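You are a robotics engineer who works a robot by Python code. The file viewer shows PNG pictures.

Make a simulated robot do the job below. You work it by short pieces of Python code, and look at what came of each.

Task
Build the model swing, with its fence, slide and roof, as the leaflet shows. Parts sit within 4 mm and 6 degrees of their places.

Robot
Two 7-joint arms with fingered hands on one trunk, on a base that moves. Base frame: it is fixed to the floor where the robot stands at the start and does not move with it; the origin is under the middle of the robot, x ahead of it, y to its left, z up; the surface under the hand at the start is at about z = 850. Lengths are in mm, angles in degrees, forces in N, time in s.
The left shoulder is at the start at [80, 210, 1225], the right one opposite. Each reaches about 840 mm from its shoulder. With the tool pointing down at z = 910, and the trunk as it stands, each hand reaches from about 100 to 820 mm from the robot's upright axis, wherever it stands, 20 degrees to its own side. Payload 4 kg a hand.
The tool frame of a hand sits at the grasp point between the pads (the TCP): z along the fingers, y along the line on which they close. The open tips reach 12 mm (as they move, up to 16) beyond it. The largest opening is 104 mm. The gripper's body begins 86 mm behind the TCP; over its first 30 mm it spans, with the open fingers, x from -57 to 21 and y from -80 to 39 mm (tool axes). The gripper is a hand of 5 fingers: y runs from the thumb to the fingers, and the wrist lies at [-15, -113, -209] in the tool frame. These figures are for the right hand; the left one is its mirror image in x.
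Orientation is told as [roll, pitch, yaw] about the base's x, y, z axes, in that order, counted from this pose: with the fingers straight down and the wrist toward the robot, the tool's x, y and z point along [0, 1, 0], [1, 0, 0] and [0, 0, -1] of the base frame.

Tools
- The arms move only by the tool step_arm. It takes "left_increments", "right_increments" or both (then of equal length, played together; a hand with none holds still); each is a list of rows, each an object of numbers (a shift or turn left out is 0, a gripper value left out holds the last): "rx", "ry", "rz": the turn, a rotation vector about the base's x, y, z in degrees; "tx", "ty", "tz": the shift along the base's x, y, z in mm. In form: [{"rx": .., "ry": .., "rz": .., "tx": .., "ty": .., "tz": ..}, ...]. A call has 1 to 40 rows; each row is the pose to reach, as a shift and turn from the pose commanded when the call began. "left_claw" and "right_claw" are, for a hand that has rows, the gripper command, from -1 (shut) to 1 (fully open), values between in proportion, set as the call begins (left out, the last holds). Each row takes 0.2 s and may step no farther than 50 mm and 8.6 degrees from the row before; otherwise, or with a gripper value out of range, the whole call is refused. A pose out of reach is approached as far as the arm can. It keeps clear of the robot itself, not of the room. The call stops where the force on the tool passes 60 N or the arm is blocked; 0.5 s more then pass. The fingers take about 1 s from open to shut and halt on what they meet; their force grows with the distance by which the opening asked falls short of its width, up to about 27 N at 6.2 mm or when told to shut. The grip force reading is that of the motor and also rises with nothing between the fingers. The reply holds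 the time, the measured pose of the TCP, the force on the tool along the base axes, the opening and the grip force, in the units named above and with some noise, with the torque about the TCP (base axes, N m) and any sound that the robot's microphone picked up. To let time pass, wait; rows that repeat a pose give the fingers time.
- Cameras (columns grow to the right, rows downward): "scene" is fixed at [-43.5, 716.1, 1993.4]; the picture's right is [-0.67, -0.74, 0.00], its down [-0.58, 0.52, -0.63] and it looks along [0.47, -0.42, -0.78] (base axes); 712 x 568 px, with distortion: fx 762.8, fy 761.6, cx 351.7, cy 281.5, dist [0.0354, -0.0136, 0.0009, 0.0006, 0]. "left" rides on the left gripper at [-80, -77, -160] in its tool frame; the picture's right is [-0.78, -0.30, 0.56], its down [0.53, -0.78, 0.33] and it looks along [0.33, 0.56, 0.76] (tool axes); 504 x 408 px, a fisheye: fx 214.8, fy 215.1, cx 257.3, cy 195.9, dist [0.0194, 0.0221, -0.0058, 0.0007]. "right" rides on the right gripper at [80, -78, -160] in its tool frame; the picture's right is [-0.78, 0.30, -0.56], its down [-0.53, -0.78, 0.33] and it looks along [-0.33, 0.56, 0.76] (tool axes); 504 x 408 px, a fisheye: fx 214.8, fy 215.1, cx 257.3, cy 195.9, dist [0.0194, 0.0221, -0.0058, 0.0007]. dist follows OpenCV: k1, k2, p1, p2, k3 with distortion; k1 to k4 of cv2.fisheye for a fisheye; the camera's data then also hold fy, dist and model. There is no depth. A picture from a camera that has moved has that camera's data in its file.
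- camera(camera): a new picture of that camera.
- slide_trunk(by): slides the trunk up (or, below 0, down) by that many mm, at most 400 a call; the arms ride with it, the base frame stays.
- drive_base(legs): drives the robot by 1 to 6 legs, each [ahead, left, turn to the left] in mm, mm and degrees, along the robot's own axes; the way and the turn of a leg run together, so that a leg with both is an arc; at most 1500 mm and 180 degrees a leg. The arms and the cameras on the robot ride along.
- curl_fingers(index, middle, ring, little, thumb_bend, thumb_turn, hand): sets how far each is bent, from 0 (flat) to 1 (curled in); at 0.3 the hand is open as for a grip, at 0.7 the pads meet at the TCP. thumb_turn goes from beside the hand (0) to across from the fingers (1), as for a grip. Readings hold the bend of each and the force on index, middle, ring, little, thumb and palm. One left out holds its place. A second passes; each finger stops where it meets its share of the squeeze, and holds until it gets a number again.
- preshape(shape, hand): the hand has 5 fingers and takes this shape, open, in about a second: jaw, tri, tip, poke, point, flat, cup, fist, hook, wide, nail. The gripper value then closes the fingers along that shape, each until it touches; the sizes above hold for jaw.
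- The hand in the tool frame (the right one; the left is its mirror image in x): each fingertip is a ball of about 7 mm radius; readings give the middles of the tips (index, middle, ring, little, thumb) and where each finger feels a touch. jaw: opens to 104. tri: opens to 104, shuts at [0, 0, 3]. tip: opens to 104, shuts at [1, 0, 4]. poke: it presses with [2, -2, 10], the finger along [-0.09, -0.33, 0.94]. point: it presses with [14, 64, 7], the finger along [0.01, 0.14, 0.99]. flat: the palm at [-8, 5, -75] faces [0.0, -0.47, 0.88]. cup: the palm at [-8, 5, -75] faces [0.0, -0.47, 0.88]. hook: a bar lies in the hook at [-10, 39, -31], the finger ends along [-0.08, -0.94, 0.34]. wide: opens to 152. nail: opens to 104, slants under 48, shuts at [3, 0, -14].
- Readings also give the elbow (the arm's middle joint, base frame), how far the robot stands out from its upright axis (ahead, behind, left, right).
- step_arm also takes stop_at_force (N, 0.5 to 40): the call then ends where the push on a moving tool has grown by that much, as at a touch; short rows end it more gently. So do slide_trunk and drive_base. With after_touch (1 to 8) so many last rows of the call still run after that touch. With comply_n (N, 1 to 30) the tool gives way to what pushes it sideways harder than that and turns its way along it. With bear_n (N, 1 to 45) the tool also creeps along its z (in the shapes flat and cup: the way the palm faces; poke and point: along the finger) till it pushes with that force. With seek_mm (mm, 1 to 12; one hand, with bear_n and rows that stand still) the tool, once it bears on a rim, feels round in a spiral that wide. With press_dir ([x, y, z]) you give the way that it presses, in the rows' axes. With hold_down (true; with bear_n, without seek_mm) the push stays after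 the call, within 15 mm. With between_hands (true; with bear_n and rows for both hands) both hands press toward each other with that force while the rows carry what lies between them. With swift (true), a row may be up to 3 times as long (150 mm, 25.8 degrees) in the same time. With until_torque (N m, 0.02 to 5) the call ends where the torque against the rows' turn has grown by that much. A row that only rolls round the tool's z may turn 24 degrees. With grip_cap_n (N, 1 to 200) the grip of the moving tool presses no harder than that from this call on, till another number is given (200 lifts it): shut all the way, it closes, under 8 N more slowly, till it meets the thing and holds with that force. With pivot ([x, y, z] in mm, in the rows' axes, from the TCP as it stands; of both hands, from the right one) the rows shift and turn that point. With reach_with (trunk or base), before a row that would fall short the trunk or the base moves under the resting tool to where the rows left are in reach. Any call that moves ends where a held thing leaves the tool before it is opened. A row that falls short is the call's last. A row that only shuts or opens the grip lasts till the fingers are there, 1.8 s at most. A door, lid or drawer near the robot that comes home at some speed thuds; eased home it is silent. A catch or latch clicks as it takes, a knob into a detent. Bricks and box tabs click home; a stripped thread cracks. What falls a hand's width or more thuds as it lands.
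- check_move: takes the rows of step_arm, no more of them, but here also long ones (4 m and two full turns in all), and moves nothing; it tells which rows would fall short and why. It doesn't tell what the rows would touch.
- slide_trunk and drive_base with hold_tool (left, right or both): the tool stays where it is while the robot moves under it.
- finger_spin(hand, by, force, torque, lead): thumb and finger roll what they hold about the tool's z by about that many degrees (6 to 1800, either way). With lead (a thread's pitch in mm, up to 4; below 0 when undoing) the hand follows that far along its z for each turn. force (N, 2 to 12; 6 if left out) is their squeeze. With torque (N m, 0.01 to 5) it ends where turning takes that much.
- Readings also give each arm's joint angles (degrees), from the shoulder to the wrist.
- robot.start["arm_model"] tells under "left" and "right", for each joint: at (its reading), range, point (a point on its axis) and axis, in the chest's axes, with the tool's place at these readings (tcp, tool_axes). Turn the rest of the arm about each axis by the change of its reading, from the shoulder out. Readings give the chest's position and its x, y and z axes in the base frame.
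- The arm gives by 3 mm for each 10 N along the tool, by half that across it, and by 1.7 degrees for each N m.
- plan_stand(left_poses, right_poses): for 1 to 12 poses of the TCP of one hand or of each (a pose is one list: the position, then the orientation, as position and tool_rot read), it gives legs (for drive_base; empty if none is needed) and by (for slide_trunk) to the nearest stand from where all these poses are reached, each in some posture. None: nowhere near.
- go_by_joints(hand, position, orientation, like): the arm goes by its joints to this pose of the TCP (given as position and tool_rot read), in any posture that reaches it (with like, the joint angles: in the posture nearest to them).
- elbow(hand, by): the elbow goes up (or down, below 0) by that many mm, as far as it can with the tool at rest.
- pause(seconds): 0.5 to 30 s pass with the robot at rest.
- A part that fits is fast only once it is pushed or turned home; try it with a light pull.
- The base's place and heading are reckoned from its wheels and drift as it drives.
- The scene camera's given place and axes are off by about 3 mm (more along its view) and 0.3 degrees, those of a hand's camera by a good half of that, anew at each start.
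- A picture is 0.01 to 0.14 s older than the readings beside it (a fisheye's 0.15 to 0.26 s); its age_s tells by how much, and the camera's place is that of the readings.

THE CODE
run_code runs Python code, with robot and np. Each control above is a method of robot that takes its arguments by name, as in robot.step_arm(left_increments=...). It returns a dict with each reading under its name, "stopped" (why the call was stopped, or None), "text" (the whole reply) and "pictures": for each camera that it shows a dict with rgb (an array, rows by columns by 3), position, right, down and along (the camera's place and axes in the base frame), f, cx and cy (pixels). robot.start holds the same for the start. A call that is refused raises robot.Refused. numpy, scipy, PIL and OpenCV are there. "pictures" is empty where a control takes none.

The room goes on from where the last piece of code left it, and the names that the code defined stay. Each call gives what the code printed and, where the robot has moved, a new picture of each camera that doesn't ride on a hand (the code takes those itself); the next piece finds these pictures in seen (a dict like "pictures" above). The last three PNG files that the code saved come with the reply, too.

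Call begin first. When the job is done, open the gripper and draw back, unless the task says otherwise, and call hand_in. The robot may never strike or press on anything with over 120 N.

Request:
begin()

```text
The code runs in /workdir/runs/start0.
time_s: 0.0
left_position: [347.6, 344.3, 1169.2]
left_tool_rot: [-0.1, 0.1, 0.0]
left_force: [0.3, 0.2, 0.9]
left_ft_torque: [0.02, -0.01, -0.01]
left_gripper_width: 103.7
left_grasp_force: 0.1
left_shape: jaw
left_bend: [0.3, 0.3, 0.3, 0.3, 0.3, 0.97]
left_finger forces: [0.0, 0.1, 0.0, 0.0, 0.0, 0.0]
left_fingertips: [[-4.9, 58.1, 3.7], [11.1, 58.5, 3.9], [28.0, 59.9, -0.2], [43.0, 56.2, -18.8], [-0.4, -58.5, 3.4]]
left_joint angles: [79.3, 75.8, -32.2, 120.7, 83.7, -115.3, 26.0]
left_elbow: [123.4, 492.8, 1134.3]
right_position: [549.5, 35.6, 1125.9]
right_tool_rot: [-0.1, 0.0, 0.0]
right_force: [0.7, -0.5, -0.8]
right_ft_torque: [-0.01, -0.01, 0.04]
right_gripper_width: 103.4
right_grasp_force: 0.0
right_shape: jaw
right_bend: [0.3, 0.3, 0.3, 0.3, 0.3, 0.97]
right_finger forces: [0.0, 0.0, 0.0, 0.0, 0.1, 0.0]
right_fingertips: [[5.9, 58.3, 2.1], [-10.3, 59.0, 3.7], [-28.3, 59.1, 0.1], [-43.6, 57.1, -19.1], [-0.4, -59.5, 2.1]]
right_joint angles: [-12.7, 70.5, -31.6, 79.5, 11.2, -112.7, 40.7]
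right_elbow: [349.7, -159.2, 1107.1]
trunk travel left (down, up): [-600.0, 240.0]
robot x, y, heading: [-0.2, 1.6, 0.1]
stands out: [625.0, 270.0, 565.0, 285.0]
chest position: [2.6, 2.2, 1224.9]
chest axes: [[1.0, 0.0, -0.0024], [0.0, 1.0, -0.0014], [0.0024, 0.0014, 1.0]]
at 0 s; pictures: scene
```

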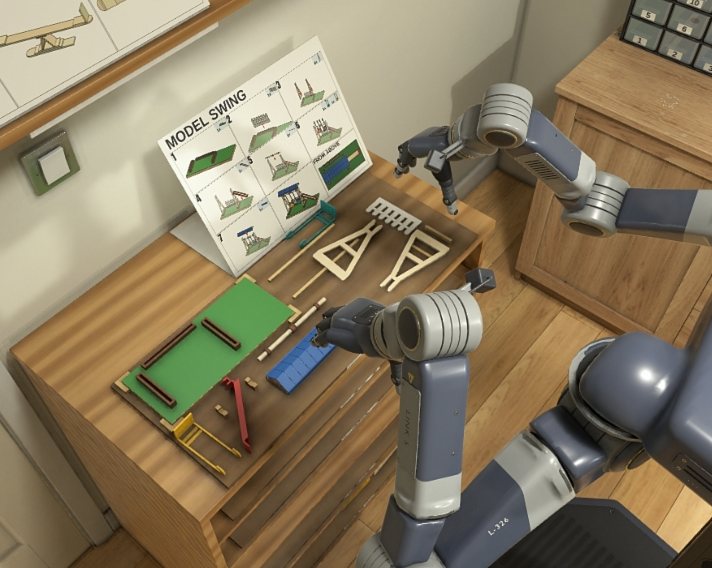

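```python
from PIL import Image
import cv2, json
print(robot.start.keys())
print(robot.start['arm_model'])
p=robot.start['pictures']['scene']
print({k:(v if k!='rgb' else v.shape) for k,v in p.items()})
for c in ['left','right']:
    r=robot.camera(camera=c)
    q=r['pictures'][c]
    print({k:(v if k!='rgb' else v.shape) for k,v in q.items()})
    Image.fromarray(q['rgb']).resize((1008,816),Image.LANCZOS).save(c+'.png')
Image.fromarray(p['rgb']).crop((100,20,500,520)).resize((1200,1500),Image.LANCZOS).save('s.png')
```

```text
dict_keys(['stopped', 'text', 'time_s', 'left_position', 'left_tool_rot', 'left_force', 'left_ft_torque', 'left_gripper_width', 'left_grasp_force', 'left_shape', 'left_bend', 'left_finger forces', 'left_fingertips', 'left_joint angles', 'left_elbow', 'right_position', 'right_tool_rot', 'right_force', 'right_ft_torque', 'right_gripper_width', 'right_grasp_force', 'right_shape', 'right_bend', 'right_finger forces', 'right_fingertips', 'right_joint angles', 'right_elbow', 'trunk travel left (down, up)', 'robot x, y, heading', 'stands out', 'chest position', 'chest axes', 'pictures', 'arm_model'])
{'left': {'at': [79.32, 75.8, -32.2, 120.73, 83.69, -115.32, 26.05], 'range': [[-107.0, 107.0], [-66.0, 124.0], [-147.0, 147.0], [2.0, 147.0], [-164.0, 164.0], [-115.0, 115.0], [-172.0, 172.0]], 'point': [[76.9, 208.1, 70.6], [77.1, 208.2, 0.6], [93.3, 294.0, -21.3], [119.9, 492.0, -88.9], [148.5, 436.4, -13.4], [228.0, 355.4, 156.1], [270.2, 355.4, 100.3]], 'axis': [[-0.0024, -0.0014, 1.0], [0.9827, -0.1853, 0.0021], [-0.1802, -0.953, 0.2435], [0.8085, -0.2845, -0.5151], [-0.3895, 0.3975, -0.8309], [-0.3495, -0.8984, -0.2659], [-0.6037, -0.0011, 0.7972]], 'slides': [False, False, False, False, False, False, False], 'tcp': [341.9, 340.6, -52.8], 'tool_axes':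 [[-0.0006, 1.0, 0.0009], [1.0, 0.0006, 0.0024], [0.0024, 0.0009, -1.0]]}, 'right': {'at': [-12.73, 70.52, -31.59, 79.55, 11.15, -112.65, 40.7], 'range': [[-107.0, 107.0], [-66.0, 124.0], [-147.0, 147.0], [2.0, 147.0], [-164.0, 164.0], [-115.0, 115.0], [-172.0, 172.0]], 'point': [[76.9, -211.9, 70.0], [77.1, -211.8, 0.0], [159.9, -193.0, -29.8], [350.0, -160.7, -115.4], [363.6, -105.1, -35.8], [429.7, 17.5, 113.3], [472.0, 17.6, 57.5]], 'axis': [[0.0024, 0.0014, -1.0], [0.2204, -0.9754, -0.0009], [0.9204, 0.2083, -0.331], [0.357, -0.7931, 0.4936], [0.324, 0.6007, 0.7309], [0.5197, -0.7586, 0.3931], [0.6048, 0.0016, -0.7964]], 'slides': [False, False, False, False, False, False, False], 'tcp': [543.9, 32.9, -95.5], 'tool_axes': [[-0.0004, 1.0, 0.0017], [1.0, 0.0004, 0.0037], [0.0037, 0.0017, -1.0]]}}
{'position': array([ -43.5,  716.1, 1993.4]), 'right': array([-0.6676, -0.7445,  0.    ]), 'down': array([-0.5798,  0.5199, -0.6273]), 'along': array([ 0.4671, -0.4188, -0.7788]), 'f': 762.8, 'cx': 351.7, 'cy': 281.5, 'fy': 761.6, 'dist': array([ 0.0354, -0.0136,  0.0009,  0.0006,  0.    ]), 'model': 'radial', 'age_s': 0.059, 'rgb': (568, 712, 3)}
{'position': array([ 270.9,  262.8, 1329.2]), 'right': array([-0.2958, -0.7775, -0.555 ]), 'down': array([-0.7791,  0.5326, -0.3308]), 'along': array([ 0.5528,  0.3346, -0.7632]), 'f': 214.8, 'cx': 257.3, 'cy': 195.9, 'fy': 215.1, 'dist': array([ 0.0194,  0.0221, -0.0058,  0.0007]), 'model': 'fisheye', 'age_s': 0.198, 'rgb': (408, 504, 3)}
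{'position': array([ 471.5,  116.4, 1286.4]), 'right': array([ 0.2982, -0.7749,  0.5573]), 'down': array([-0.7768, -0.5363, -0.3301]), 'along': array([ 0.5546, -0.3345, -0.7619]), 'f': 214.8, 'cx': 257.3, 'cy': 195.9, 'fy': 215.1, 'dist': array([ 0.0194,  0.0221, -0.0058,  0.0007]), 'model': 'fisheye', 'age_s': 0.169, 'rgb': (408, 504, 3)}
at 0 s; pictures: left.png, right.png, s.png
```

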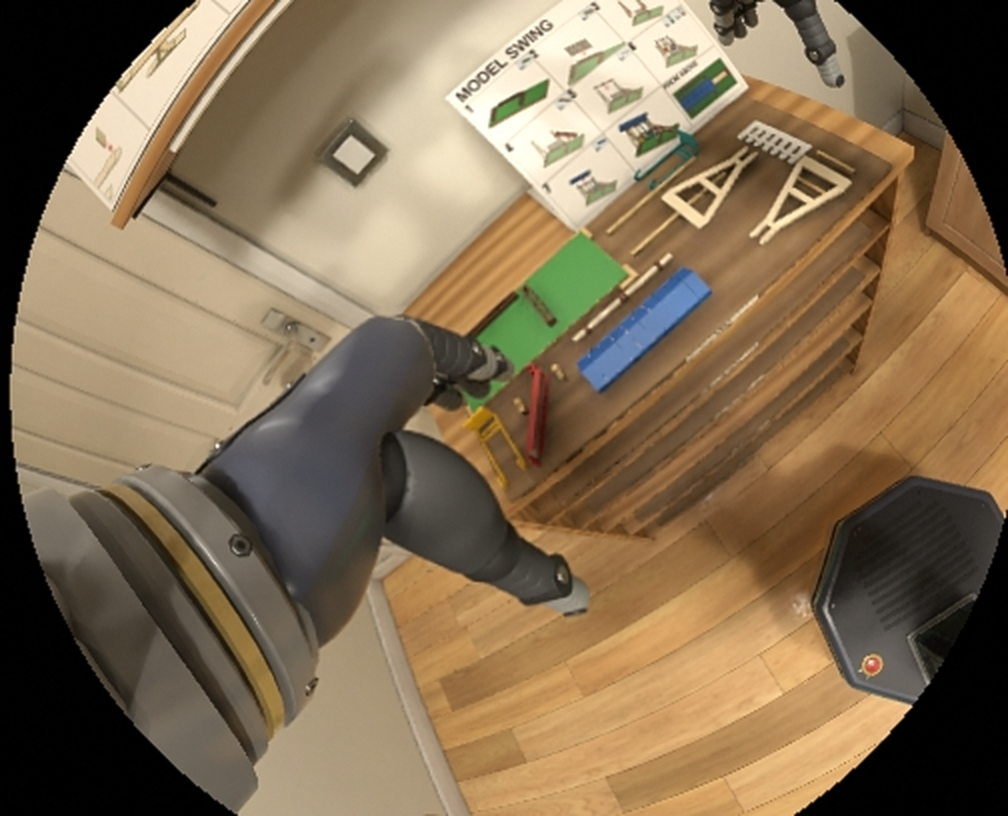

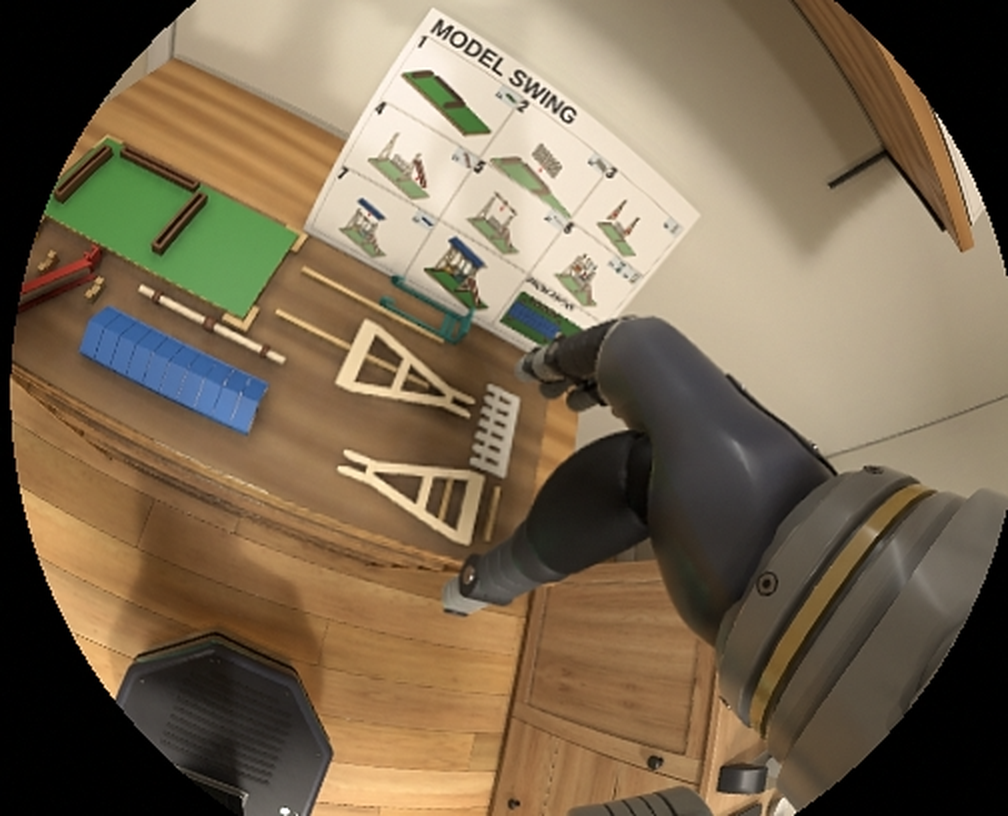

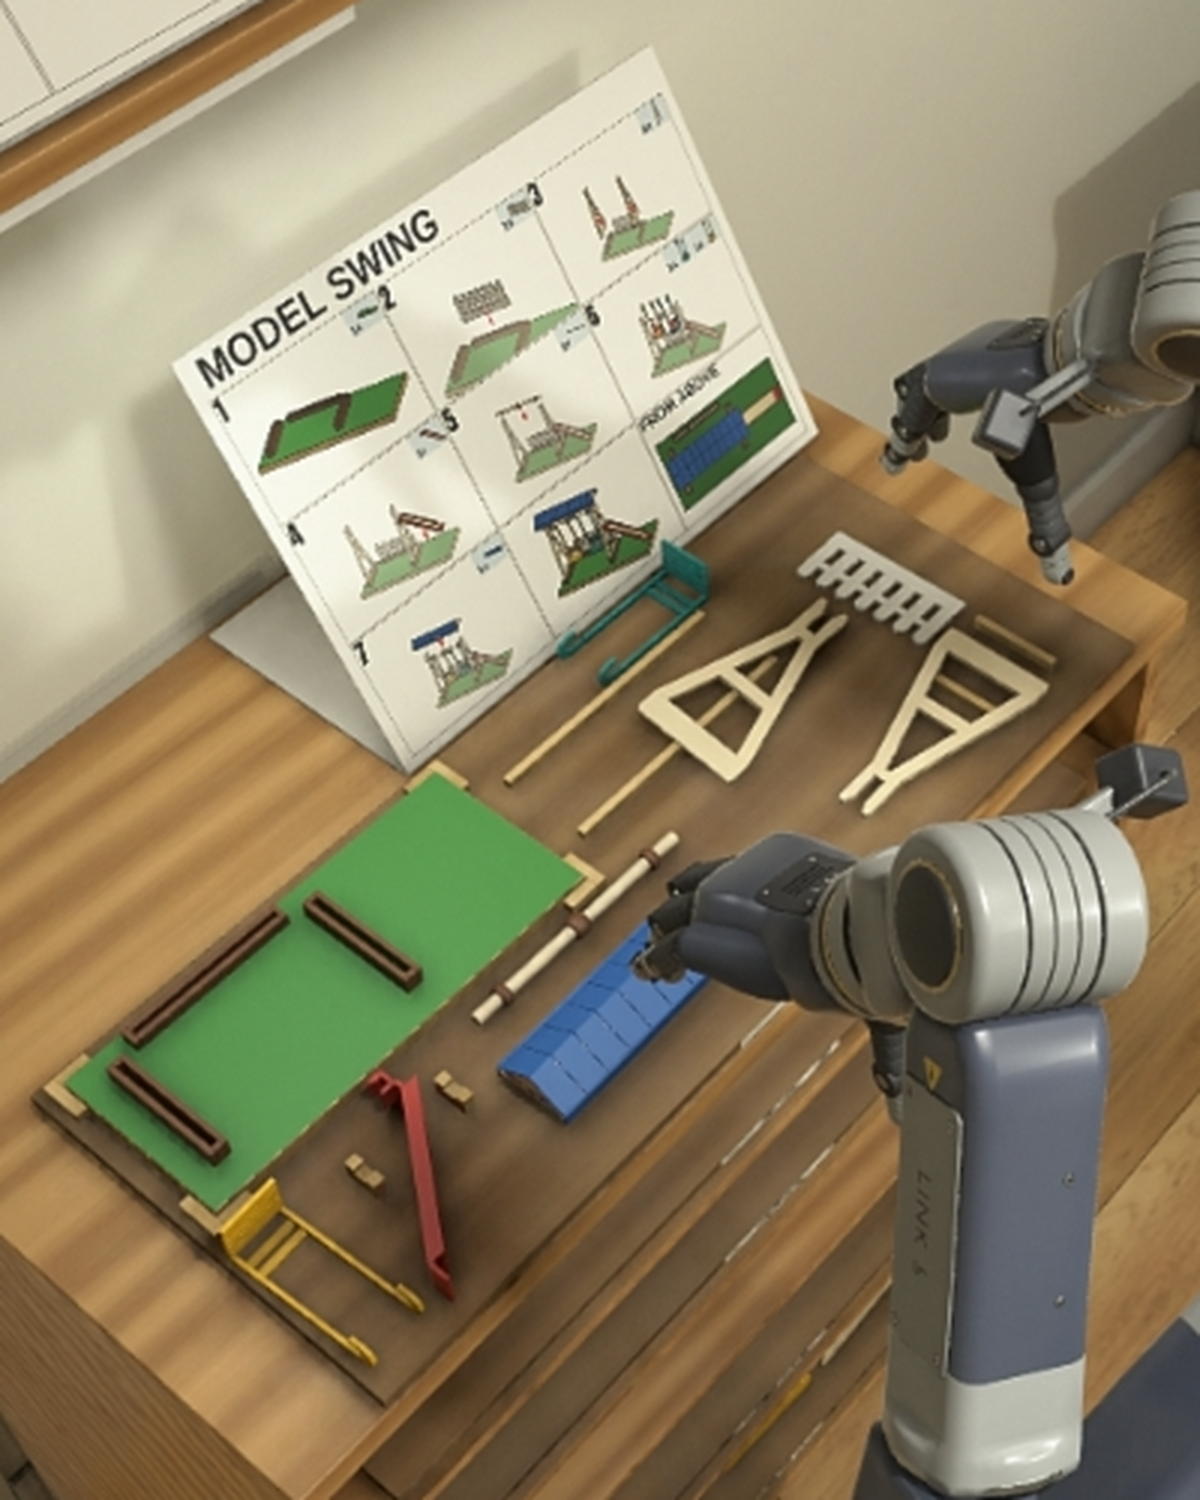

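```python
lib = r'''
import numpy as np, cv2, pickle, time
from PIL import Image, ImageDraw
from scipy.spatial.transform import Rotation as Rot
R0=np.array([[0,1,0],[1,0,0],[0,0,-1]],float).T
def rpy2R(r): return Rot.from_euler('xyz',r,degrees=True).as_matrix()@R0
def R2rpy(R): return Rot.from_matrix(R@R0.T).as_euler('xyz',degrees=True)
def rv(v): return Rot.from_rotvec(np.array(v,float),degrees=True).as_matrix()
def unit(v):
    v=np.array(v,float); return v/np.linalg.norm(v)
def camR(c):
    M=np.array([c['right'],c['down'],c['along']],float).T
    u,s,vt=np.linalg.svd(M); return u@vt
def proj(c,P):
    P=np.array(P,float); sh=P.shape[:-1]; P=P.reshape(-1,3)
    Q=(P-c['position'])@camR(c)
    d=c['dist']
    if c['model']=='fisheye':
        r=np.hypot(Q[:,0],Q[:,1])+1e-12; th=np.arctan2(r,Q[:,2])
        td=th*(1+d[0]*th**2+d[1]*th**4+d[2]*th**6+d[3]*th**8)
        x=Q[:,0]/r*td; y=Q[:,1]/r*td
    else:
        a=Q[:,0]/Q[:,2]; b=Q[:,1]/Q[:,2]; r2=a*a+b*b
        k=1+d[0]*r2+d[1]*r2**2+d[4]*r2**3
        x=a*k+2*d[2]*a*b+d[3]*(r2+2*a*a); y=b*k+d[2]*(r2+2*b*b)+2*d[3]*a*b
    return np.stack([c['f']*x+c['cx'],c['fy']*y+c['cy']],-1).reshape(sh+(2,))
def ray(c,uv):
    x=(uv[0]-c['cx'])/c['f']; y=(uv[1]-c['cy'])/c['fy']; d=c['dist']
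    if c['model']=='fisheye':
        td=np.hypot(x,y)+1e-12; th=td
        for i in range(30): th=td/(1+d[0]*th**2+d[1]*th**4+d[2]*th**6+d[3]*th**8)
        v=np.array([x/td*np.sin(th),y/td*np.sin(th),np.cos(th)])
    else:
        a,b=x,y
        for i in range(30):
            r2=a*a+b*b; k=1+d[0]*r2+d[1]*r2**2+d[4]*r2**3
            a,b=(x-2*d[2]*a*b-d[3]*(r2+2*a*a))/k,(y-d[2]*(r2+2*b*b)-2*d[3]*a*b)/k
        v=unit([a,b,1])
    return camR(c)@v
def onz(c,uv,z):
    v=ray(c,uv); return c['position']+v*(z-c['position'][2])/v[2]
def tri(obs):
    A=np.zeros((3,3)); b=np.zeros(3)
    for c,uv in obs:
        v=ray(c,uv); M=np.eye(3)-np.outer(v,v); A+=M; b+=M@c['position']
    P=np.linalg.solve(A,b)
    return P,[np.round(proj(c,P)-np.array(uv),1) for c,uv in obs]
def sample(c,P):
    uv=proj(c,P).astype(np.float32)
    return cv2.remap(c['rgb'],uv[...,0],uv[...,1],cv2.INTER_CUBIC)
def ortho(c,z,x0,x1,y0,y1,s=2,grid=50,name=None):
    # picture: up=+x, left=+y
    xs=x1-np.arange(int((x1-x0)*s))/s; ys=y1-np.arange(int((y1-y0)*s))/s
    X,Y=np.meshgrid(xs,ys,indexing='ij')
    im=Image.fromarray(sample(c,np.stack([X,Y,np.full_like(X,z)],-1)))
    d=ImageDraw.Draw(im,'RGBA')
    if grid:
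        for x in np.arange(np.ceil(x0/grid)*grid,x1,grid):
            d.line([(0,(x1-x)*s),(im.width,(x1-x)*s)],fill=(255,255,255,70)); d.text((2,(x1-x)*s),str(int(x)),fill=(255,255,0,255))
        for y in np.arange(np.ceil(y0/grid)*grid,y1,grid):
            d.line([((y1-y)*s,0),((y1-y)*s,im.height)],fill=(255,255,255,70)); d.text(((y1-y)*s+2,2),str(int(y)),fill=(255,255,0,255))
    if name: im.save(name)
    return im
def plane(c,o,u,v,u0,u1,v0,v1,s=3,grid=0,name=None):
    # u to the right, v up
    us=u0+np.arange(int((u1-u0)*s))/s; vs=v1-np.arange(int((v1-v0)*s))/s
    U,V=np.meshgrid(us,vs)
    P=np.array(o,float)+U[...,None]*np.array(u,float)+V[...,None]*np.array(v,float)
    im=Image.fromarray(sample(c,P)); d=ImageDraw.Draw(im,'RGBA')
    if grid:
        for x in np.arange(np.ceil(v0/grid)*grid,v1,grid):
            d.line([(0,(v1-x)*s),(im.width,(v1-x)*s)],fill=(255,255,255,70)); d.text((2,(v1-x)*s),str(int(x)),fill=(255,255,0,255))
        for y in np.arange(np.ceil(u0/grid)*grid,u1,grid):
            d.line([((y-u0)*s,0),((y-u0)*s,im.height)],fill=(255,255,255,70)); d.text(((y-u0)*s+2,2),str(int(y)),fill=(255,255,0,255))
    if name: im.save(name)
    return im
def vview(c,target,fov=40,W=1000,H=800,up=(0,0,1),name=None):
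    # virtual pinhole camera looking at target
    a=unit(np.array(target,float)-c['position']); r=unit(np.cross(a,up)); dn=np.cross(a,r)
    f=W/2/np.tan(np.radians(fov/2))
    U,V=np.meshgrid((np.arange(W)-W/2)/f,(np.arange(H)-H/2)/f)
    P=c['position']+100*(a+U[...,None]*r+V[...,None]*dn)
    im=sample(c,P)
    v=dict(position=c['position'],right=r,down=dn,along=a,f=f,fy=f,cx=W/2,cy=H/2,dist=np.zeros(5),model='radial',rgb=im)
    if name: Image.fromarray(im).save(name)
    return v
def crop(c,u0,v0,u1,v1,s=4,name=None,grid=20):
    im=Image.fromarray(c['rgb']).crop((u0,v0,u1,v1)).resize(((u1-u0)*s,(v1-v0)*s),Image.BICUBIC)
    d=ImageDraw.Draw(im,'RGBA')
    if grid:
        for u in range(-(-u0//grid)*grid,u1,grid):
            x=(u-u0+.5)*s; d.line([(x,0),(x,8)],fill=(255,255,0,255)); d.text((x+2,8),str(u),fill=(255,255,0,255))
        for v in range(-(-v0//grid)*grid,v1,grid):
            y=(v-v0+.5)*s; d.line([(0,y),(8,y)],fill=(255,255,0,255)); d.text((9,y-4),str(v),fill=(255,255,0,255))
    if name: im.save(name)
    return im
'''
open('lib.py','w').write(lib); exec(lib)
S0=robot.start['pictures']['scene']
L0=robot.camera(camera='left')['pictures']['left']; R0c=robot.camera(camera='right')['pictures']['right']
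ortho(S0,850,350,900,-250,750,s=1.5,name='a.png')
ortho(R0c,850,350,900,-250,750,s=1.5,name='b.png')
ortho(L0,850,350,900,-250,750,s=1.5,name='c.png')
```

```text
at 0 s; pictures: a.png, b.png, c.png
```

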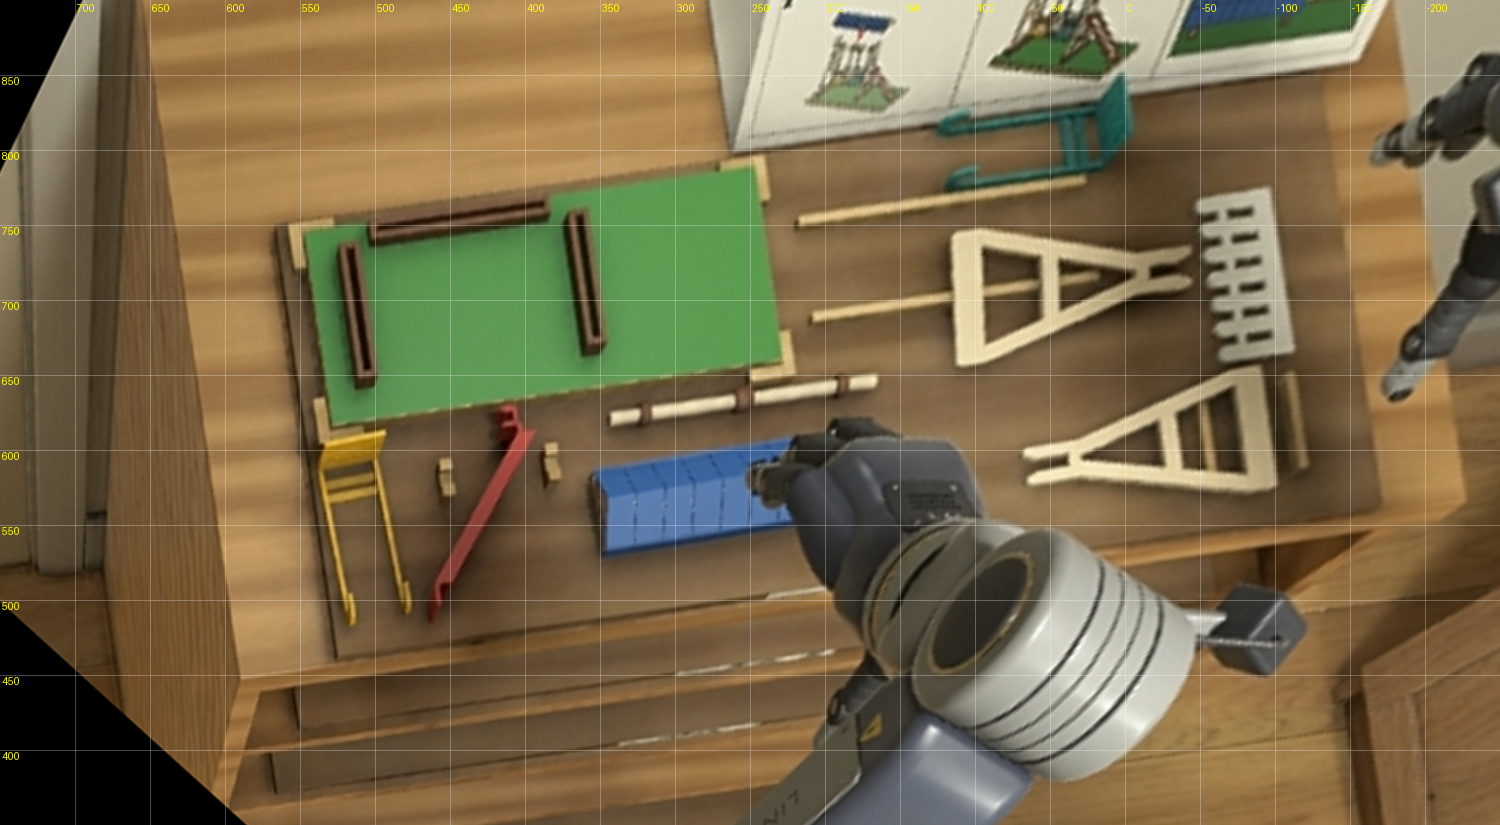

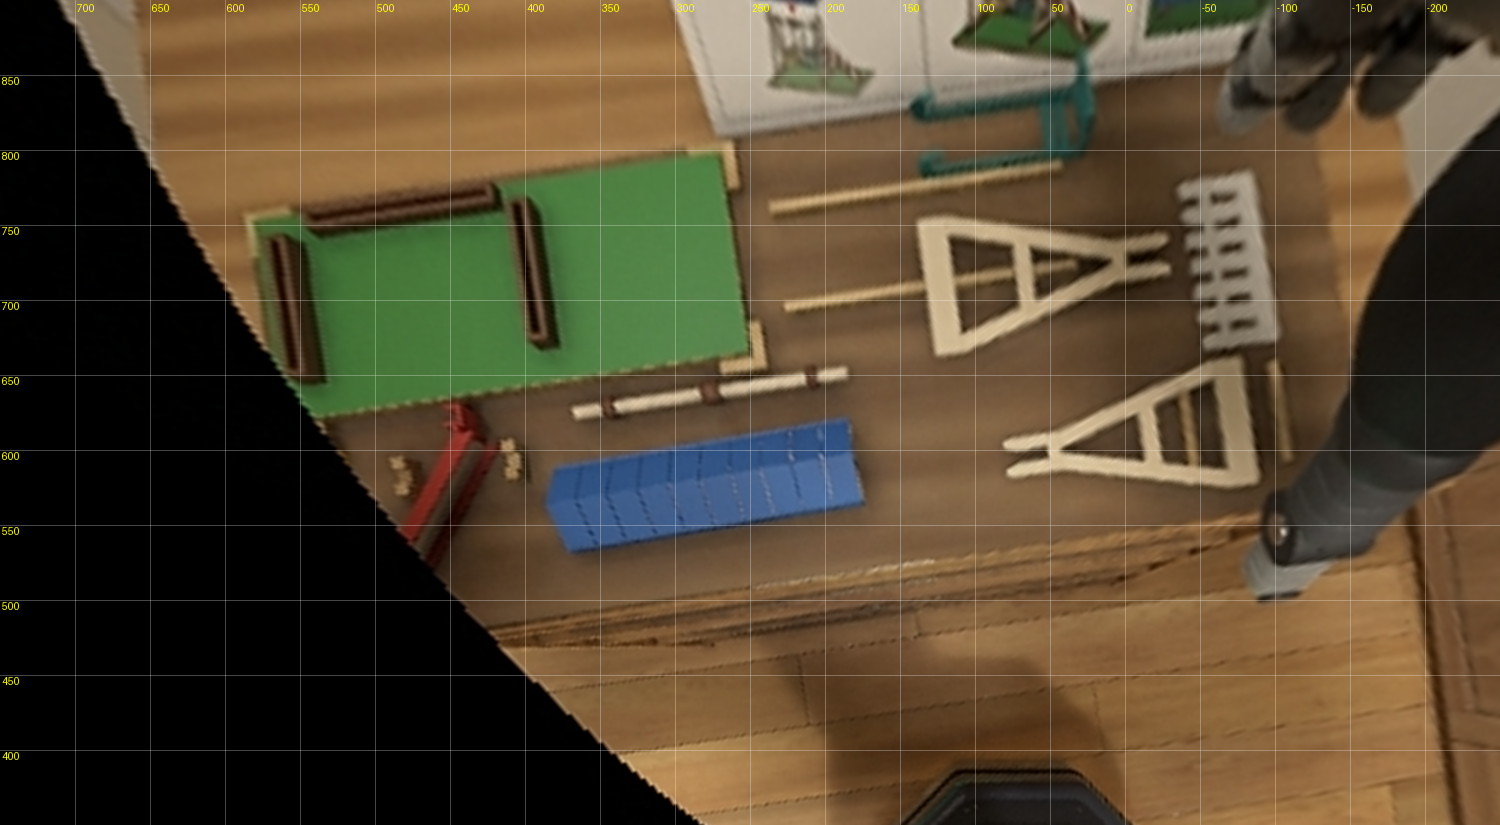

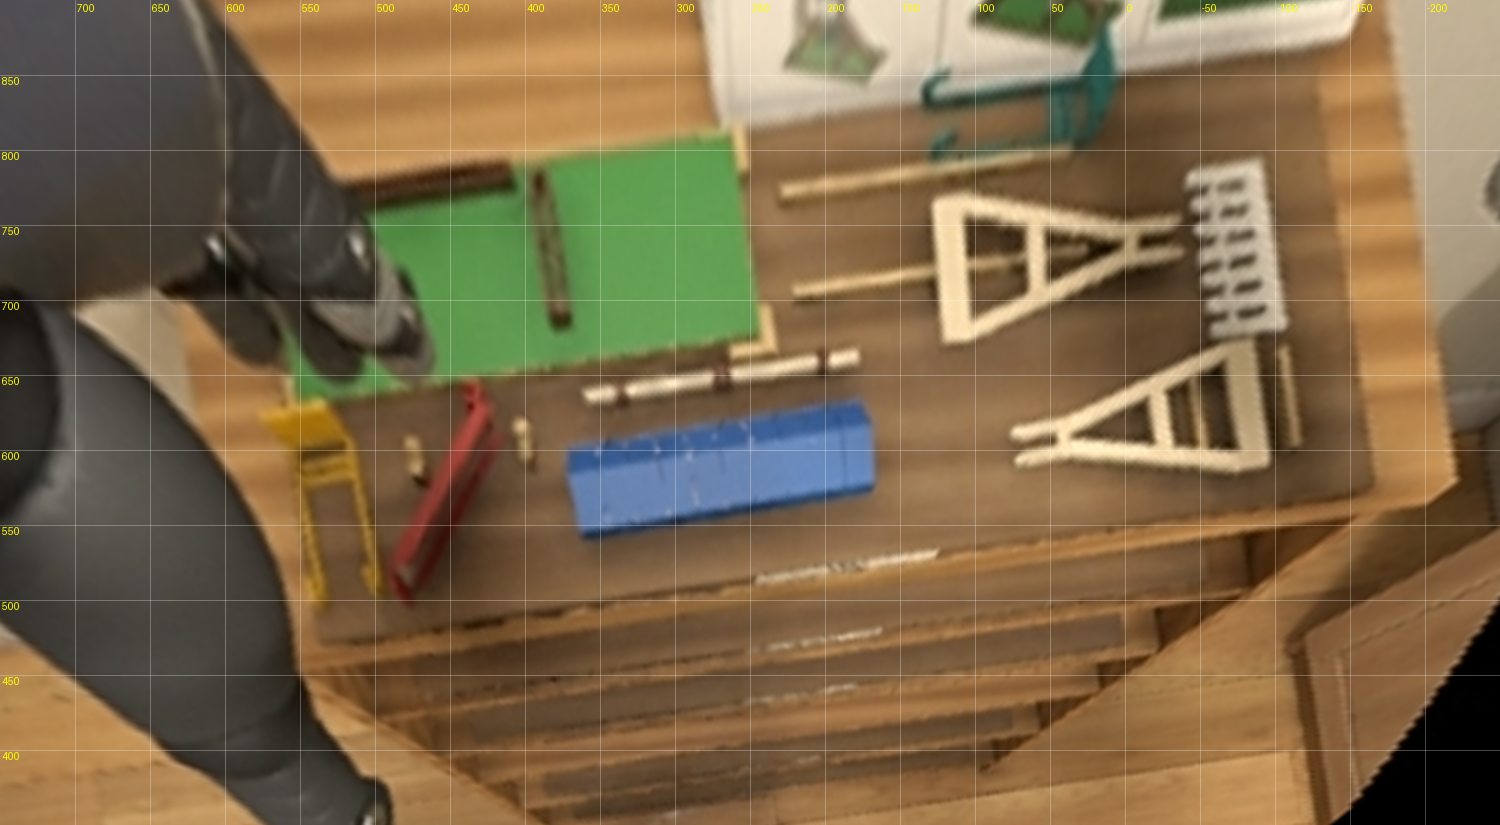

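```python
def o2uv(c,px,py,z=850,x1=900,y1=750,s=1.5): return proj(c,[x1-py/s,y1-px/s,z])
def t3(a,b,c):
    obs=[(cc,o2uv(cc,*p)) for cc,p in zip([S0,R0c,L0],[a,b,c]) if p is not None]
    P,e=tri(obs); return np.round(P,1),e
print('leaf bl',t3((733,150),(718,137),(722,128)))
print('leaf br',t3((1358,62),None,(1350,38)))
print('mat fr',t3((1381,507),None,(1374,490)))
print('mat fl',t3((336,660),None,(320,642)))
print('green fr',t3((783,362),(749,353),(760,338)))
print('green br',t3((756,166),(722,152),(733,130)))
print('A1 tip',t3((1191,251),(1169,239),(1182,219)))
print('A1 foot',t3((958,365),(936,355),(946,343)))
print('A2 tip',t3((1023,454),(1004,444),(1011,433)))
print('A2 foot',t3((1276,489),(1259,484),(1270,467)))
print('beam',t3((609,419),(572,413),(584,397)))
print('beam',t3((878,380),(848,372),(859,356)))
print('stick',t3((797,222),(770,208),(779,192)))
print('stick',t3((811,318),(785,307),(793,291)))
print('fence',t3((1270,187),(1253,172),(1262,158)))
print('roof',t3((604,556),(569,552),(582,540)))
for name,(s_,r_) in dict(tl=((157.5,140),(216.5,4)),tr=((317,35),(349.5,105)),bl=((235.5,277),(152,116))).items():
    print(name,tri([(S0,s_),(R0c,r_)]))
```

```text
leaf bl (array([793.1, 266.8, 866.4]), [array([-1.2, -1.9]), array([-1.1,  0.4]), array([0.8, 0.2])])
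leaf br (array([ 826.9, -120.9,  889.3]), [array([-1.3,  1.2]), array([ 0.7, -0.8])])
mat fr (array([ 549.3, -141.9,  881.6]), [array([-3. , -0.1]), array([2.2, 0.1])])
mat fl (array([460.5, 527.9, 862.8]), [array([-2.2, -2.9]), array([1.1, 1.8])])
green fr (array([646.6, 241.8, 880.6]), [array([-2.7, -2. ]), array([-1.6,  1.4]), array([ 1.2, -0.1])])
green br (array([770.5, 258.9, 884. ]), [array([-1.5, -2.1]), array([-1.4,  0.2]), array([1.2, 0.3])])
A1 tip (array([707.2, -12.4, 896. ]), [array([-2.4, -1.3]), array([-1.4,  1.4]), array([ 0.9, -0.5])])
A1 foot (array([647.3, 125.6, 876.2]), [array([-2.5, -2. ]), array([-1.2,  1.7]), array([0.9, 0.1])])
A2 tip (array([593. ,  82.1, 871.5]), [array([-3.5, -1.9]), array([-0.9,  2. ]), array([1.4, 0.2])])
A2 foot (array([568.7, -80.5, 873.2]), [array([-4. , -1.2]), array([0.4, 1.7]), array([1.6, 0.7])])
beam (array([611.6, 353.1, 877. ]), [array([-2.5, -2.3]), array([-1.2,  1.2]), array([1.1, 0.4])])
beam (array([634.9, 180.3, 880.9]), [array([-2.8, -2. ]), array([-1.4,  1.5]), array([1.3, 0. ])])
stick (array([738.6, 230.3, 878.7]), [array([-1.8, -2.2]), array([-1.5,  0.7]), array([1.1, 0.2])])
stick (array([677.7, 221.1, 877.1]), [array([-2.3, -2.3]), array([-1.5,  0.9]), array([1.4, 0.3])])
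fence (array([748.8, -63.7, 893.4]), [array([-2.3, -0.7]), array([-1.2,  1.4]), array([ 0.7, -0.9])])
roof (array([524.7, 355.9, 872.9]), [array([-3.1, -2.2]), array([-0.9,  2.1]), array([0.8, 0.5])])
tl (array([ 939.4883169 ,  285.27620717, 1118.33539796]), [array([ 0. , -0.1]), array([-0.,  0.])])
tr (array([ 978.21465885, -103.70277965, 1130.74351703]), [array([-2. ,  2.2]), array([2.1, 0.7])])
bl (array([797.05759096, 263.76204065, 858.60603678]), [array([-0.6, -1. ]), array([-0.6,  0.8])])
at 0 s; pictures: none, as the robot has not moved
```

```python
lib2 = r'''
ST={}
PICS=[]
def upd(r):
    global ST
    for k,v in r.items():
        if k not in('pictures',): ST[k]=v
    return r
def pose(h): return np.array(ST[h+'_position'],float), rpy2R(ST[h+'_tool_rot'])
def brief(h):
    print(h,'t',ST['time_s'],'p',ST[h+'_position'],'rot',ST[h+'_tool_rot'],'F',ST[h+'_force'],'w',ST[h+'_gripper_width'],'g',ST[h+'_grasp_force'],'stop',ST.get('stopped'))
def row(dp,dr=(0,0,0)): return dict(tx=float(dp[0]),ty=float(dp[1]),tz=float(dp[2]),rx=float(dr[0]),ry=float(dr[1]),rz=float(dr[2]))
def mkrows(p0,Ra,p1,Rb,step=30,astep=6,ease=True):
    dp=np.array(p1,float)-p0; dr=Rot.from_matrix(Rb@Ra.T).as_rotvec(degrees=True)
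    n=max(1,int(np.ceil(max(np.linalg.norm(dp)/step,np.linalg.norm(dr)/astep))))
    s=np.arange(1,n+1)/n
    if ease and n>=2:
        w=np.concatenate([[.5],np.ones(n-1),[.5]]); s=np.cumsum(w)/w.sum()
    return [row(dp*t,dr*t) for t in s]
def asR(R,h):
    if R is None: return pose(h)[1]
    R=np.array(R,float)
    return rpy2R(R) if R.shape==(3,) else R
def chk(h,p,R=None):
    p0,Ra=pose(h); Rb=asR(R,h)
    rows=mkrows(p0,Ra,p,Rb,45,8,False)
    r=robot.check_move(**{h+'_increments':rows[:40]})
    return r['text']
def mv(h,p=None,R=None,step=30,astep=6,quiet=False,**kw):
    p0,Ra=pose(h); Rb=asR(R,h); p=p0 if p is None else np.array(p,float)
    rows=mkrows(p0,Ra,p,Rb,step,astep)
    if len(rows)>40:
        dr=Rot.from_matrix(Rb@Ra.T).as_rotvec(degrees=True)
        r=mv(h,(p0+p)/2,rv(dr/2)@Ra,step,astep,True,**kw)
        if r['stopped']: 
            brief(h); return r
        return mv(h,p,Rb,step,astep,quiet,**kw)
    r=upd(robot.step_arm(**{h+'_increments':rows},**kw))
    if not quiet or r['stopped']: brief(h)
    return r
def rel(h,dp,dr=(0,0,0),step=30,astep=6,quiet=False,**kw):
    rows=mkrows(np.zeros(3),np.eye(3),dp,rv(dr),step,astep)
    r=upd(robot.step_arm(**{h+'_increments':rows},**kw))
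    if not quiet or r['stopped']: brief(h)
    return r
def snap(h,wait=0.5):
    if wait: upd(robot.pause(seconds=wait))
    r=upd(robot.camera(camera=h)); c=dict(r['pictures'][h]); c['name']=h
    if h!='scene':
        c['tp'],c['tR']=pose(h)
    c['t']=r['time_s']; c['id']=len(PICS)
    PICS.append(c); return c
def show(c,name,s=2): Image.fromarray(c['rgb']).resize((c['rgb'].shape[1]*s,c['rgb'].shape[0]*s),Image.LANCZOS).save(name)
CAMP={'right':np.array([80,-78,-160.]),'left':np.array([-80,-77,-160.])}
'''
open('lib2.py','w').write(lib2); exec(lib2)
upd(robot.start)
cR=snap('right',0); cL=snap('left',0)
print(robot.camera(camera='right')['text'])
for c in (cR,cL): print(c['tR'].T@(c['position']-c['tp']), c['tR'].T@camR(c))
print(chk('right',[720,20,1000],[0,0,0]))
print(chk('right',[760,20,1050],[0,-20,-20]))
```

```text
Traceback (most recent call last):
  File "code4", line 59, in <module>
    cR=snap('right',0); cL=snap('left',0)
KeyError: 'time_s'
at 0 s; pictures: none, as the robot has not moved
```

```python
r=robot.camera(camera='right'); print(r.keys(), r['text'])
lib2=lib2.replace("r=upd(robot.camera(camera=h))","r=robot.camera(camera=h)").replace("c['t']=r['time_s']","c['t']=ST['time_s']")
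open('lib2.py','w').write(lib2); exec(lib2)
upd(robot.start)
cR=snap('right',0); cL=snap('left',0)
for c in (cR,cL): print(c['tR'].T@(c['position']-c['tp']), c['tR'].T@camR(c))
print(chk('right',[720,20,1000],[0,0,0]))
print(chk('right',[760,20,1050],[0,-20,-20]))
```

```text
dict_keys(['stopped', 'text', 'taken', 'pictures']) taken
[  80.51975173  -78.         -160.64077808] [[-0.77589151 -0.53571954 -0.33316204]
 [ 0.29819862 -0.77681794  0.55464535]
 [-0.5559406   0.33099616  0.76247727]]
[ -81.77889434  -76.97913572 -159.72340187] [[-0.77649038  0.53314005  0.3358934 ]
 [-0.29481807 -0.7784904   0.55410739]
 [ 0.55690663  0.33123161  0.76166963]]
every row is in reach
right fingertips at the last pose, as now bent (base frame): [[777.0, 25.0, 998.0], [778.0, 8.0, 997.0], [778.0, -9.0, 1001.0], [776.0, -24.0, 1020.0], [660.0, 19.0, 999.0]]
every row is in reach
right fingertips at the last pose, as now bent (base frame): [[813.0, 6.0, 1068.0], [808.0, -10.0, 1068.0], [801.0, -26.0, 1072.0], [788.0, -37.0, 1089.0], [707.0, 38.0, 1029.0]]
at 0 s; pictures: scene
```

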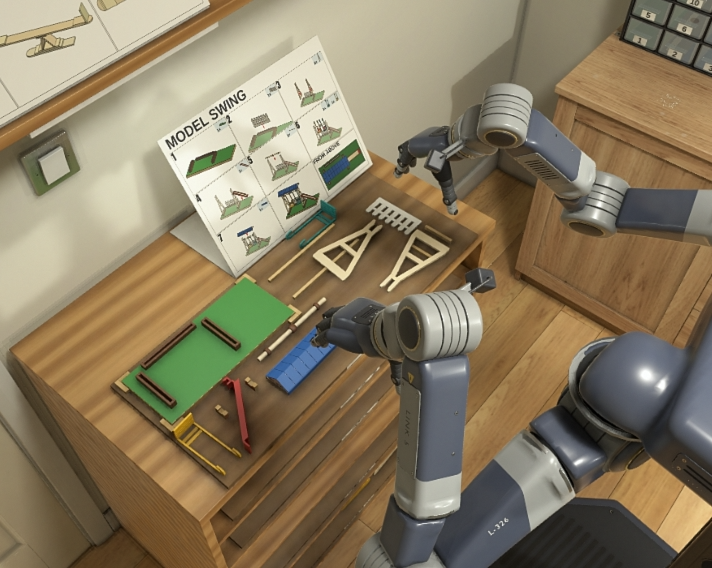

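```python
print(onz(cR,(108,317),250),onz(cR,(108,317),300))
LB=np.array([795,265,860.]); 
Lu=unit([np.sin(np.radians(7.5)),-np.cos(np.radians(7.5)),0])
Lv=np.array([939.5,285.3,1118.3])-LB; Lv=unit(Lv-Lu*(Lv@Lu)); Ln=np.cross(Lu,Lv); print(Lu,Lv,Ln)
def leafpose(a,b,gap=60,tilt=25,tilt2=0):
    # tool z along -Ln, y along Lv ; tilt so camera is nearer
    z=-Ln; y=Lv; x=np.cross(y,z); R=np.array([x,y,z]).T
    R=R@rv([0,-tilt,0])@rv([tilt2,0,0])
    m=R.T@(-Ln)
    tips=np.array([[24,74,11],[-58,74,11],[24,-68,11],[-58,-68,11]])
    d=(tips@m).max()+gap
    T=LB+a*Lu+b*Lv
    cam=CAMP['right']
    dc=d-cam@m
    pc=T+Ln*dc
    return pc-R@cam,R,dc
for a,b in [(80,150),(200,150),(320,150)]:
    p,R,dc=leafpose(a,b)
    print(p,R2rpy(R),dc); print(chk('right',p,R))
plane(cR,LB,Lu,Lv,-20,430,-20,320,s=2,grid=50,name='a.png')
```

```text
[265.05219257 103.29865908 250.        ] [275.01204434 103.93071914 300.        ]
[ 0.13052619 -0.99144486  0.        ] [0.48763946 0.06419895 0.87068149] [-0.86323269 -0.11364674  0.49184728]
[ 865.75819402   52.29251073 1097.9183587 ] [-25.         -60.53792966   7.5       ] 191.31200892578804
right hand would fall short: row 8 (row 8: joint 4 at its end (1 is at the shoulder); short by 40.0 mm and 8.0 degrees; no clear posture reaches the last pose from here; it does with the base 71.0 mm ahead and 71.0 to the left; with reach_with the robot looks for a place from which the rows are in reach)
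right fingertips at the last pose, as now bent (base frame): [[897.0, 60.0, 1147.0], [894.0, 44.0, 1151.0], [886.0, 29.0, 1156.0], [866.0, 21.0, 1166.0], [837.0, 47.0, 1047.0]]
[ 881.42133708  -66.68087263 1097.9183587 ] [-25.         -60.53792966   7.5       ] 191.31200892578804
right hand would fall short: row 8 (row 8: joint 4 at its end (1 is at the shoulder); short by 10.0 mm and 2.0 degrees; the last pose is in reach with the trunk moved by -100.0 mm; with reach_with the robot looks for a place from which the rows are in reach)
right fingertips at the last pose, as now bent (base frame): [[912.0, -59.0, 1147.0], [909.0, -75.0, 1151.0], [902.0, -90.0, 1156.0], [881.0, -98.0, 1166.0], [853.0, -72.0, 1047.0]]
[ 897.08448015 -185.654256   1097.9183587 ] [-25.         -60.53792966   7.5       ] 191.31200892578804
every row is in reach
right fingertips at the last pose, as now bent (base frame): [[928.0, -178.0, 1147.0], [925.0, -194.0, 1151.0], [918.0, -209.0, 1156.0], [897.0, -217.0, 1166.0], [869.0, -191.0, 1047.0]]
at 0 s; pictures: scene, a.png
```

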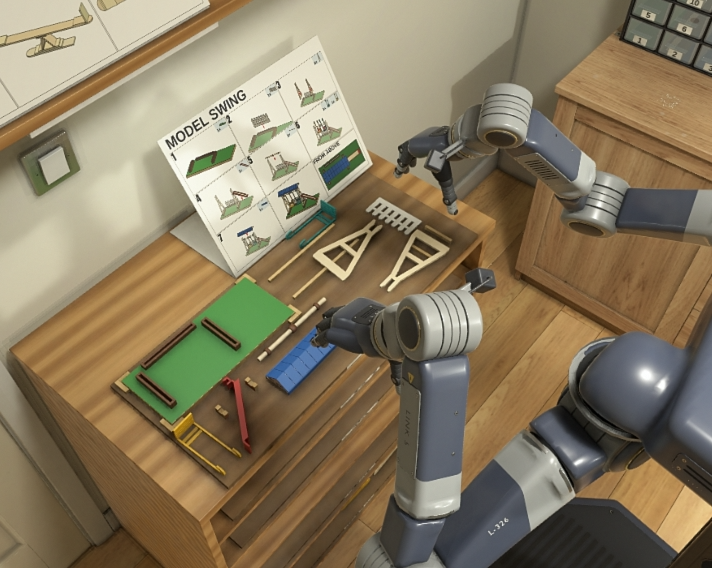

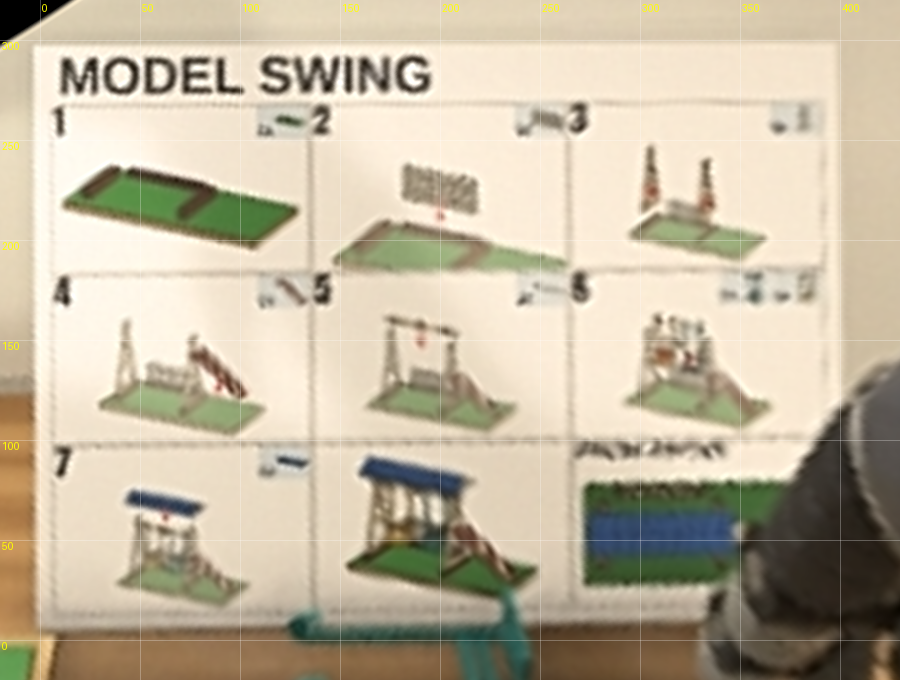

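```python
r=upd(robot.drive_base(legs=[[100,150,0],[0,0,7.5]])); print(r['text'])
for a,b in [(80,150),(200,150),(320,150)]:
    p,R,dc=leafpose(a,b)
    print(p,R2rpy(R),dc); print(chk('right',p,R))
# shelf
a=ray(S0,(0,150)); b=ray(S0,(245,0)); n=np.cross(a,b)
for c,uv in [(R0c,(482,124)),(L0,(60,112))]:
    v=ray(c,uv); t=(S0['position']-c['position'])@n/(v@n); print('shelf',c['position']+t*v)
```

```text
time_s: 2.6
left_position: [397.3, 539.2, 1169.5]
left_tool_rot: [-0.3, 0.3, 7.6]
left_force: [0.2, 0.7, -0.2]
left_ft_torque: [-0.03, 0.07, 0.04]
left_gripper_width: 103.7
left_grasp_force: 0.0
left_shape: jaw
left_bend: [0.3, 0.3, 0.3, 0.3, 0.3, 0.97]
left_finger forces: [0.0, 0.1, 0.0, 0.0, 0.0, 0.0]
left_fingertips: [[-4.9, 58.1, 3.7], [11.1, 58.5, 3.9], [28.0, 59.9, -0.2], [43.0, 56.2, -18.8], [-0.4, -58.5, 3.4]]
left_joint angles: [79.3, 75.8, -32.2, 120.6, 83.7, -115.3, 26.1]
left_elbow: [155.4, 655.1, 1135.9]
right_position: [638.0, 260.3, 1126.8]
right_tool_rot: [-0.2, 0.1, 7.8]
right_force: [0.5, 0.2, 0.5]
right_ft_torque: [0.03, 0.02, 0.01]
right_gripper_width: 103.4
right_grasp_force: 0.1
right_shape: jaw
right_bend: [0.3, 0.3, 0.3, 0.3, 0.3, 0.97]
right_finger forces: [0.0, 0.0, 0.1, 0.0, 0.0, 0.0]
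right_fingertips: [[5.9, 58.3, 2.1], [-10.3, 59.0, 3.7], [-28.3, 59.1, 0.1], [-43.6, 57.1, -19.1], [-0.4, -59.5, 2.1]]
right_joint angles: [-12.8, 70.6, -31.6, 79.4, 11.1, -112.7, 40.7]
right_elbow: [468.4, 42.8, 1109.3]
trunk travel left (down, up): [-600.0, 240.0]
robot x, y, heading: [96.6, 150.9, 7.6]
stands out: [625.0, 270.0, 566.0, 285.0]
chest position: [100.6, 152.7, 1224.4]
chest axes: [[0.9911, 0.1332, -0.0024], [-0.1332, 0.9911, -0.0022], [0.0021, 0.0026, 1.0]]
[ 865.75819402   52.29251073 1097.9183587 ] [-25.         -60.53792966   7.5       ] 191.31200892578804
every row is in reach
right fingertips at the last pose, as now bent (base frame): [[897.0, 59.0, 1146.0], [894.0, 43.0, 1150.0], [887.0, 28.0, 1156.0], [866.0, 19.0, 1165.0], [838.0, 46.0, 1046.0]]
[ 881.42133708  -66.68087263 1097.9183587 ] [-25.         -60.53792966   7.5       ] 191.31200892578804
every row is in reach
right fingertips at the last pose, as now bent (base frame): [[913.0, -60.0, 1146.0], [910.0, -76.0, 1150.0], [902.0, -91.0, 1156.0], [882.0, -100.0, 1165.0], [854.0, -73.0, 1046.0]]
[ 897.08448015 -185.654256   1097.9183587 ] [-25.         -60.53792966   7.5       ] 191.31200892578804
every row is in reach
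right fingertips at the last pose, as now bent (base frame): [[928.0, -179.0, 1146.0], [926.0, -195.0, 1150.0], [918.0, -210.0, 1156.0], [897.0, -219.0, 1165.0], [869.0, -192.0, 1046.0]]
shelf [ 885.13461285 -262.24405928 1384.55281978]
shelf [ 738.87577094  623.32463684 1384.11059273]
at 3 s; pictures: scene
```

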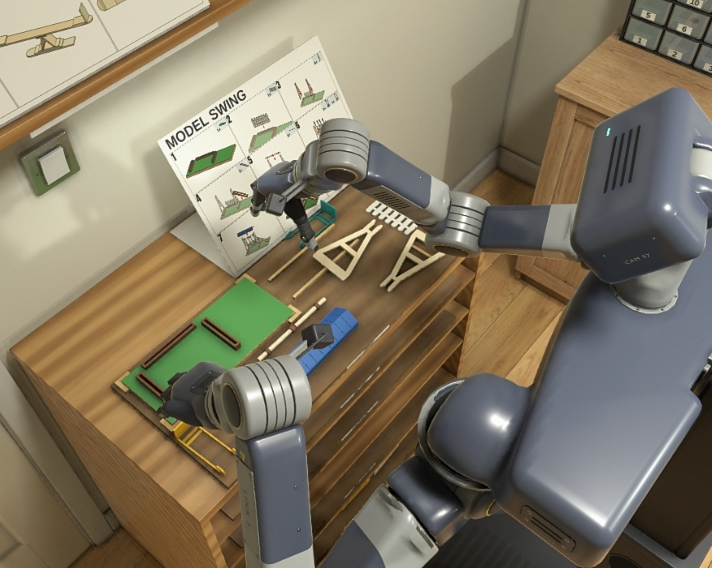

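```python
p,R,dc=leafpose(70,130,gap=50,tilt=30)
print(chk('right',p,R))
mv('right',p+Ln*60,R)
mv('right',p,R)
c=snap('right'); show(c,'a.png'); plane(c,LB,Lu,Lv,-10,270,0,280,s=4,name='b.png'); LF1=c
```

```text
every row is in reach
right fingertips at the last pose, as now bent (base frame): [[895.0, 59.0, 1125.0], [891.0, 43.0, 1129.0], [882.0, 29.0, 1135.0], [861.0, 23.0, 1145.0], [835.0, 47.0, 1025.0]]
right t 6.5 p [809.5, 44.3, 1106.2] rot [-29.8, -60.6, 7.5] F [1.2, 0.6, 0.0] w 103.5 g 0.0 stop None
right t 7.7 p [863.9, 53.5, 1078.1] rot [-29.8, -60.7, 7.0] F [-0.1, 0.3, 0.7] w 103.5 g 0.1 stop None
at 8 s; pictures: scene, a.png, b.png
```

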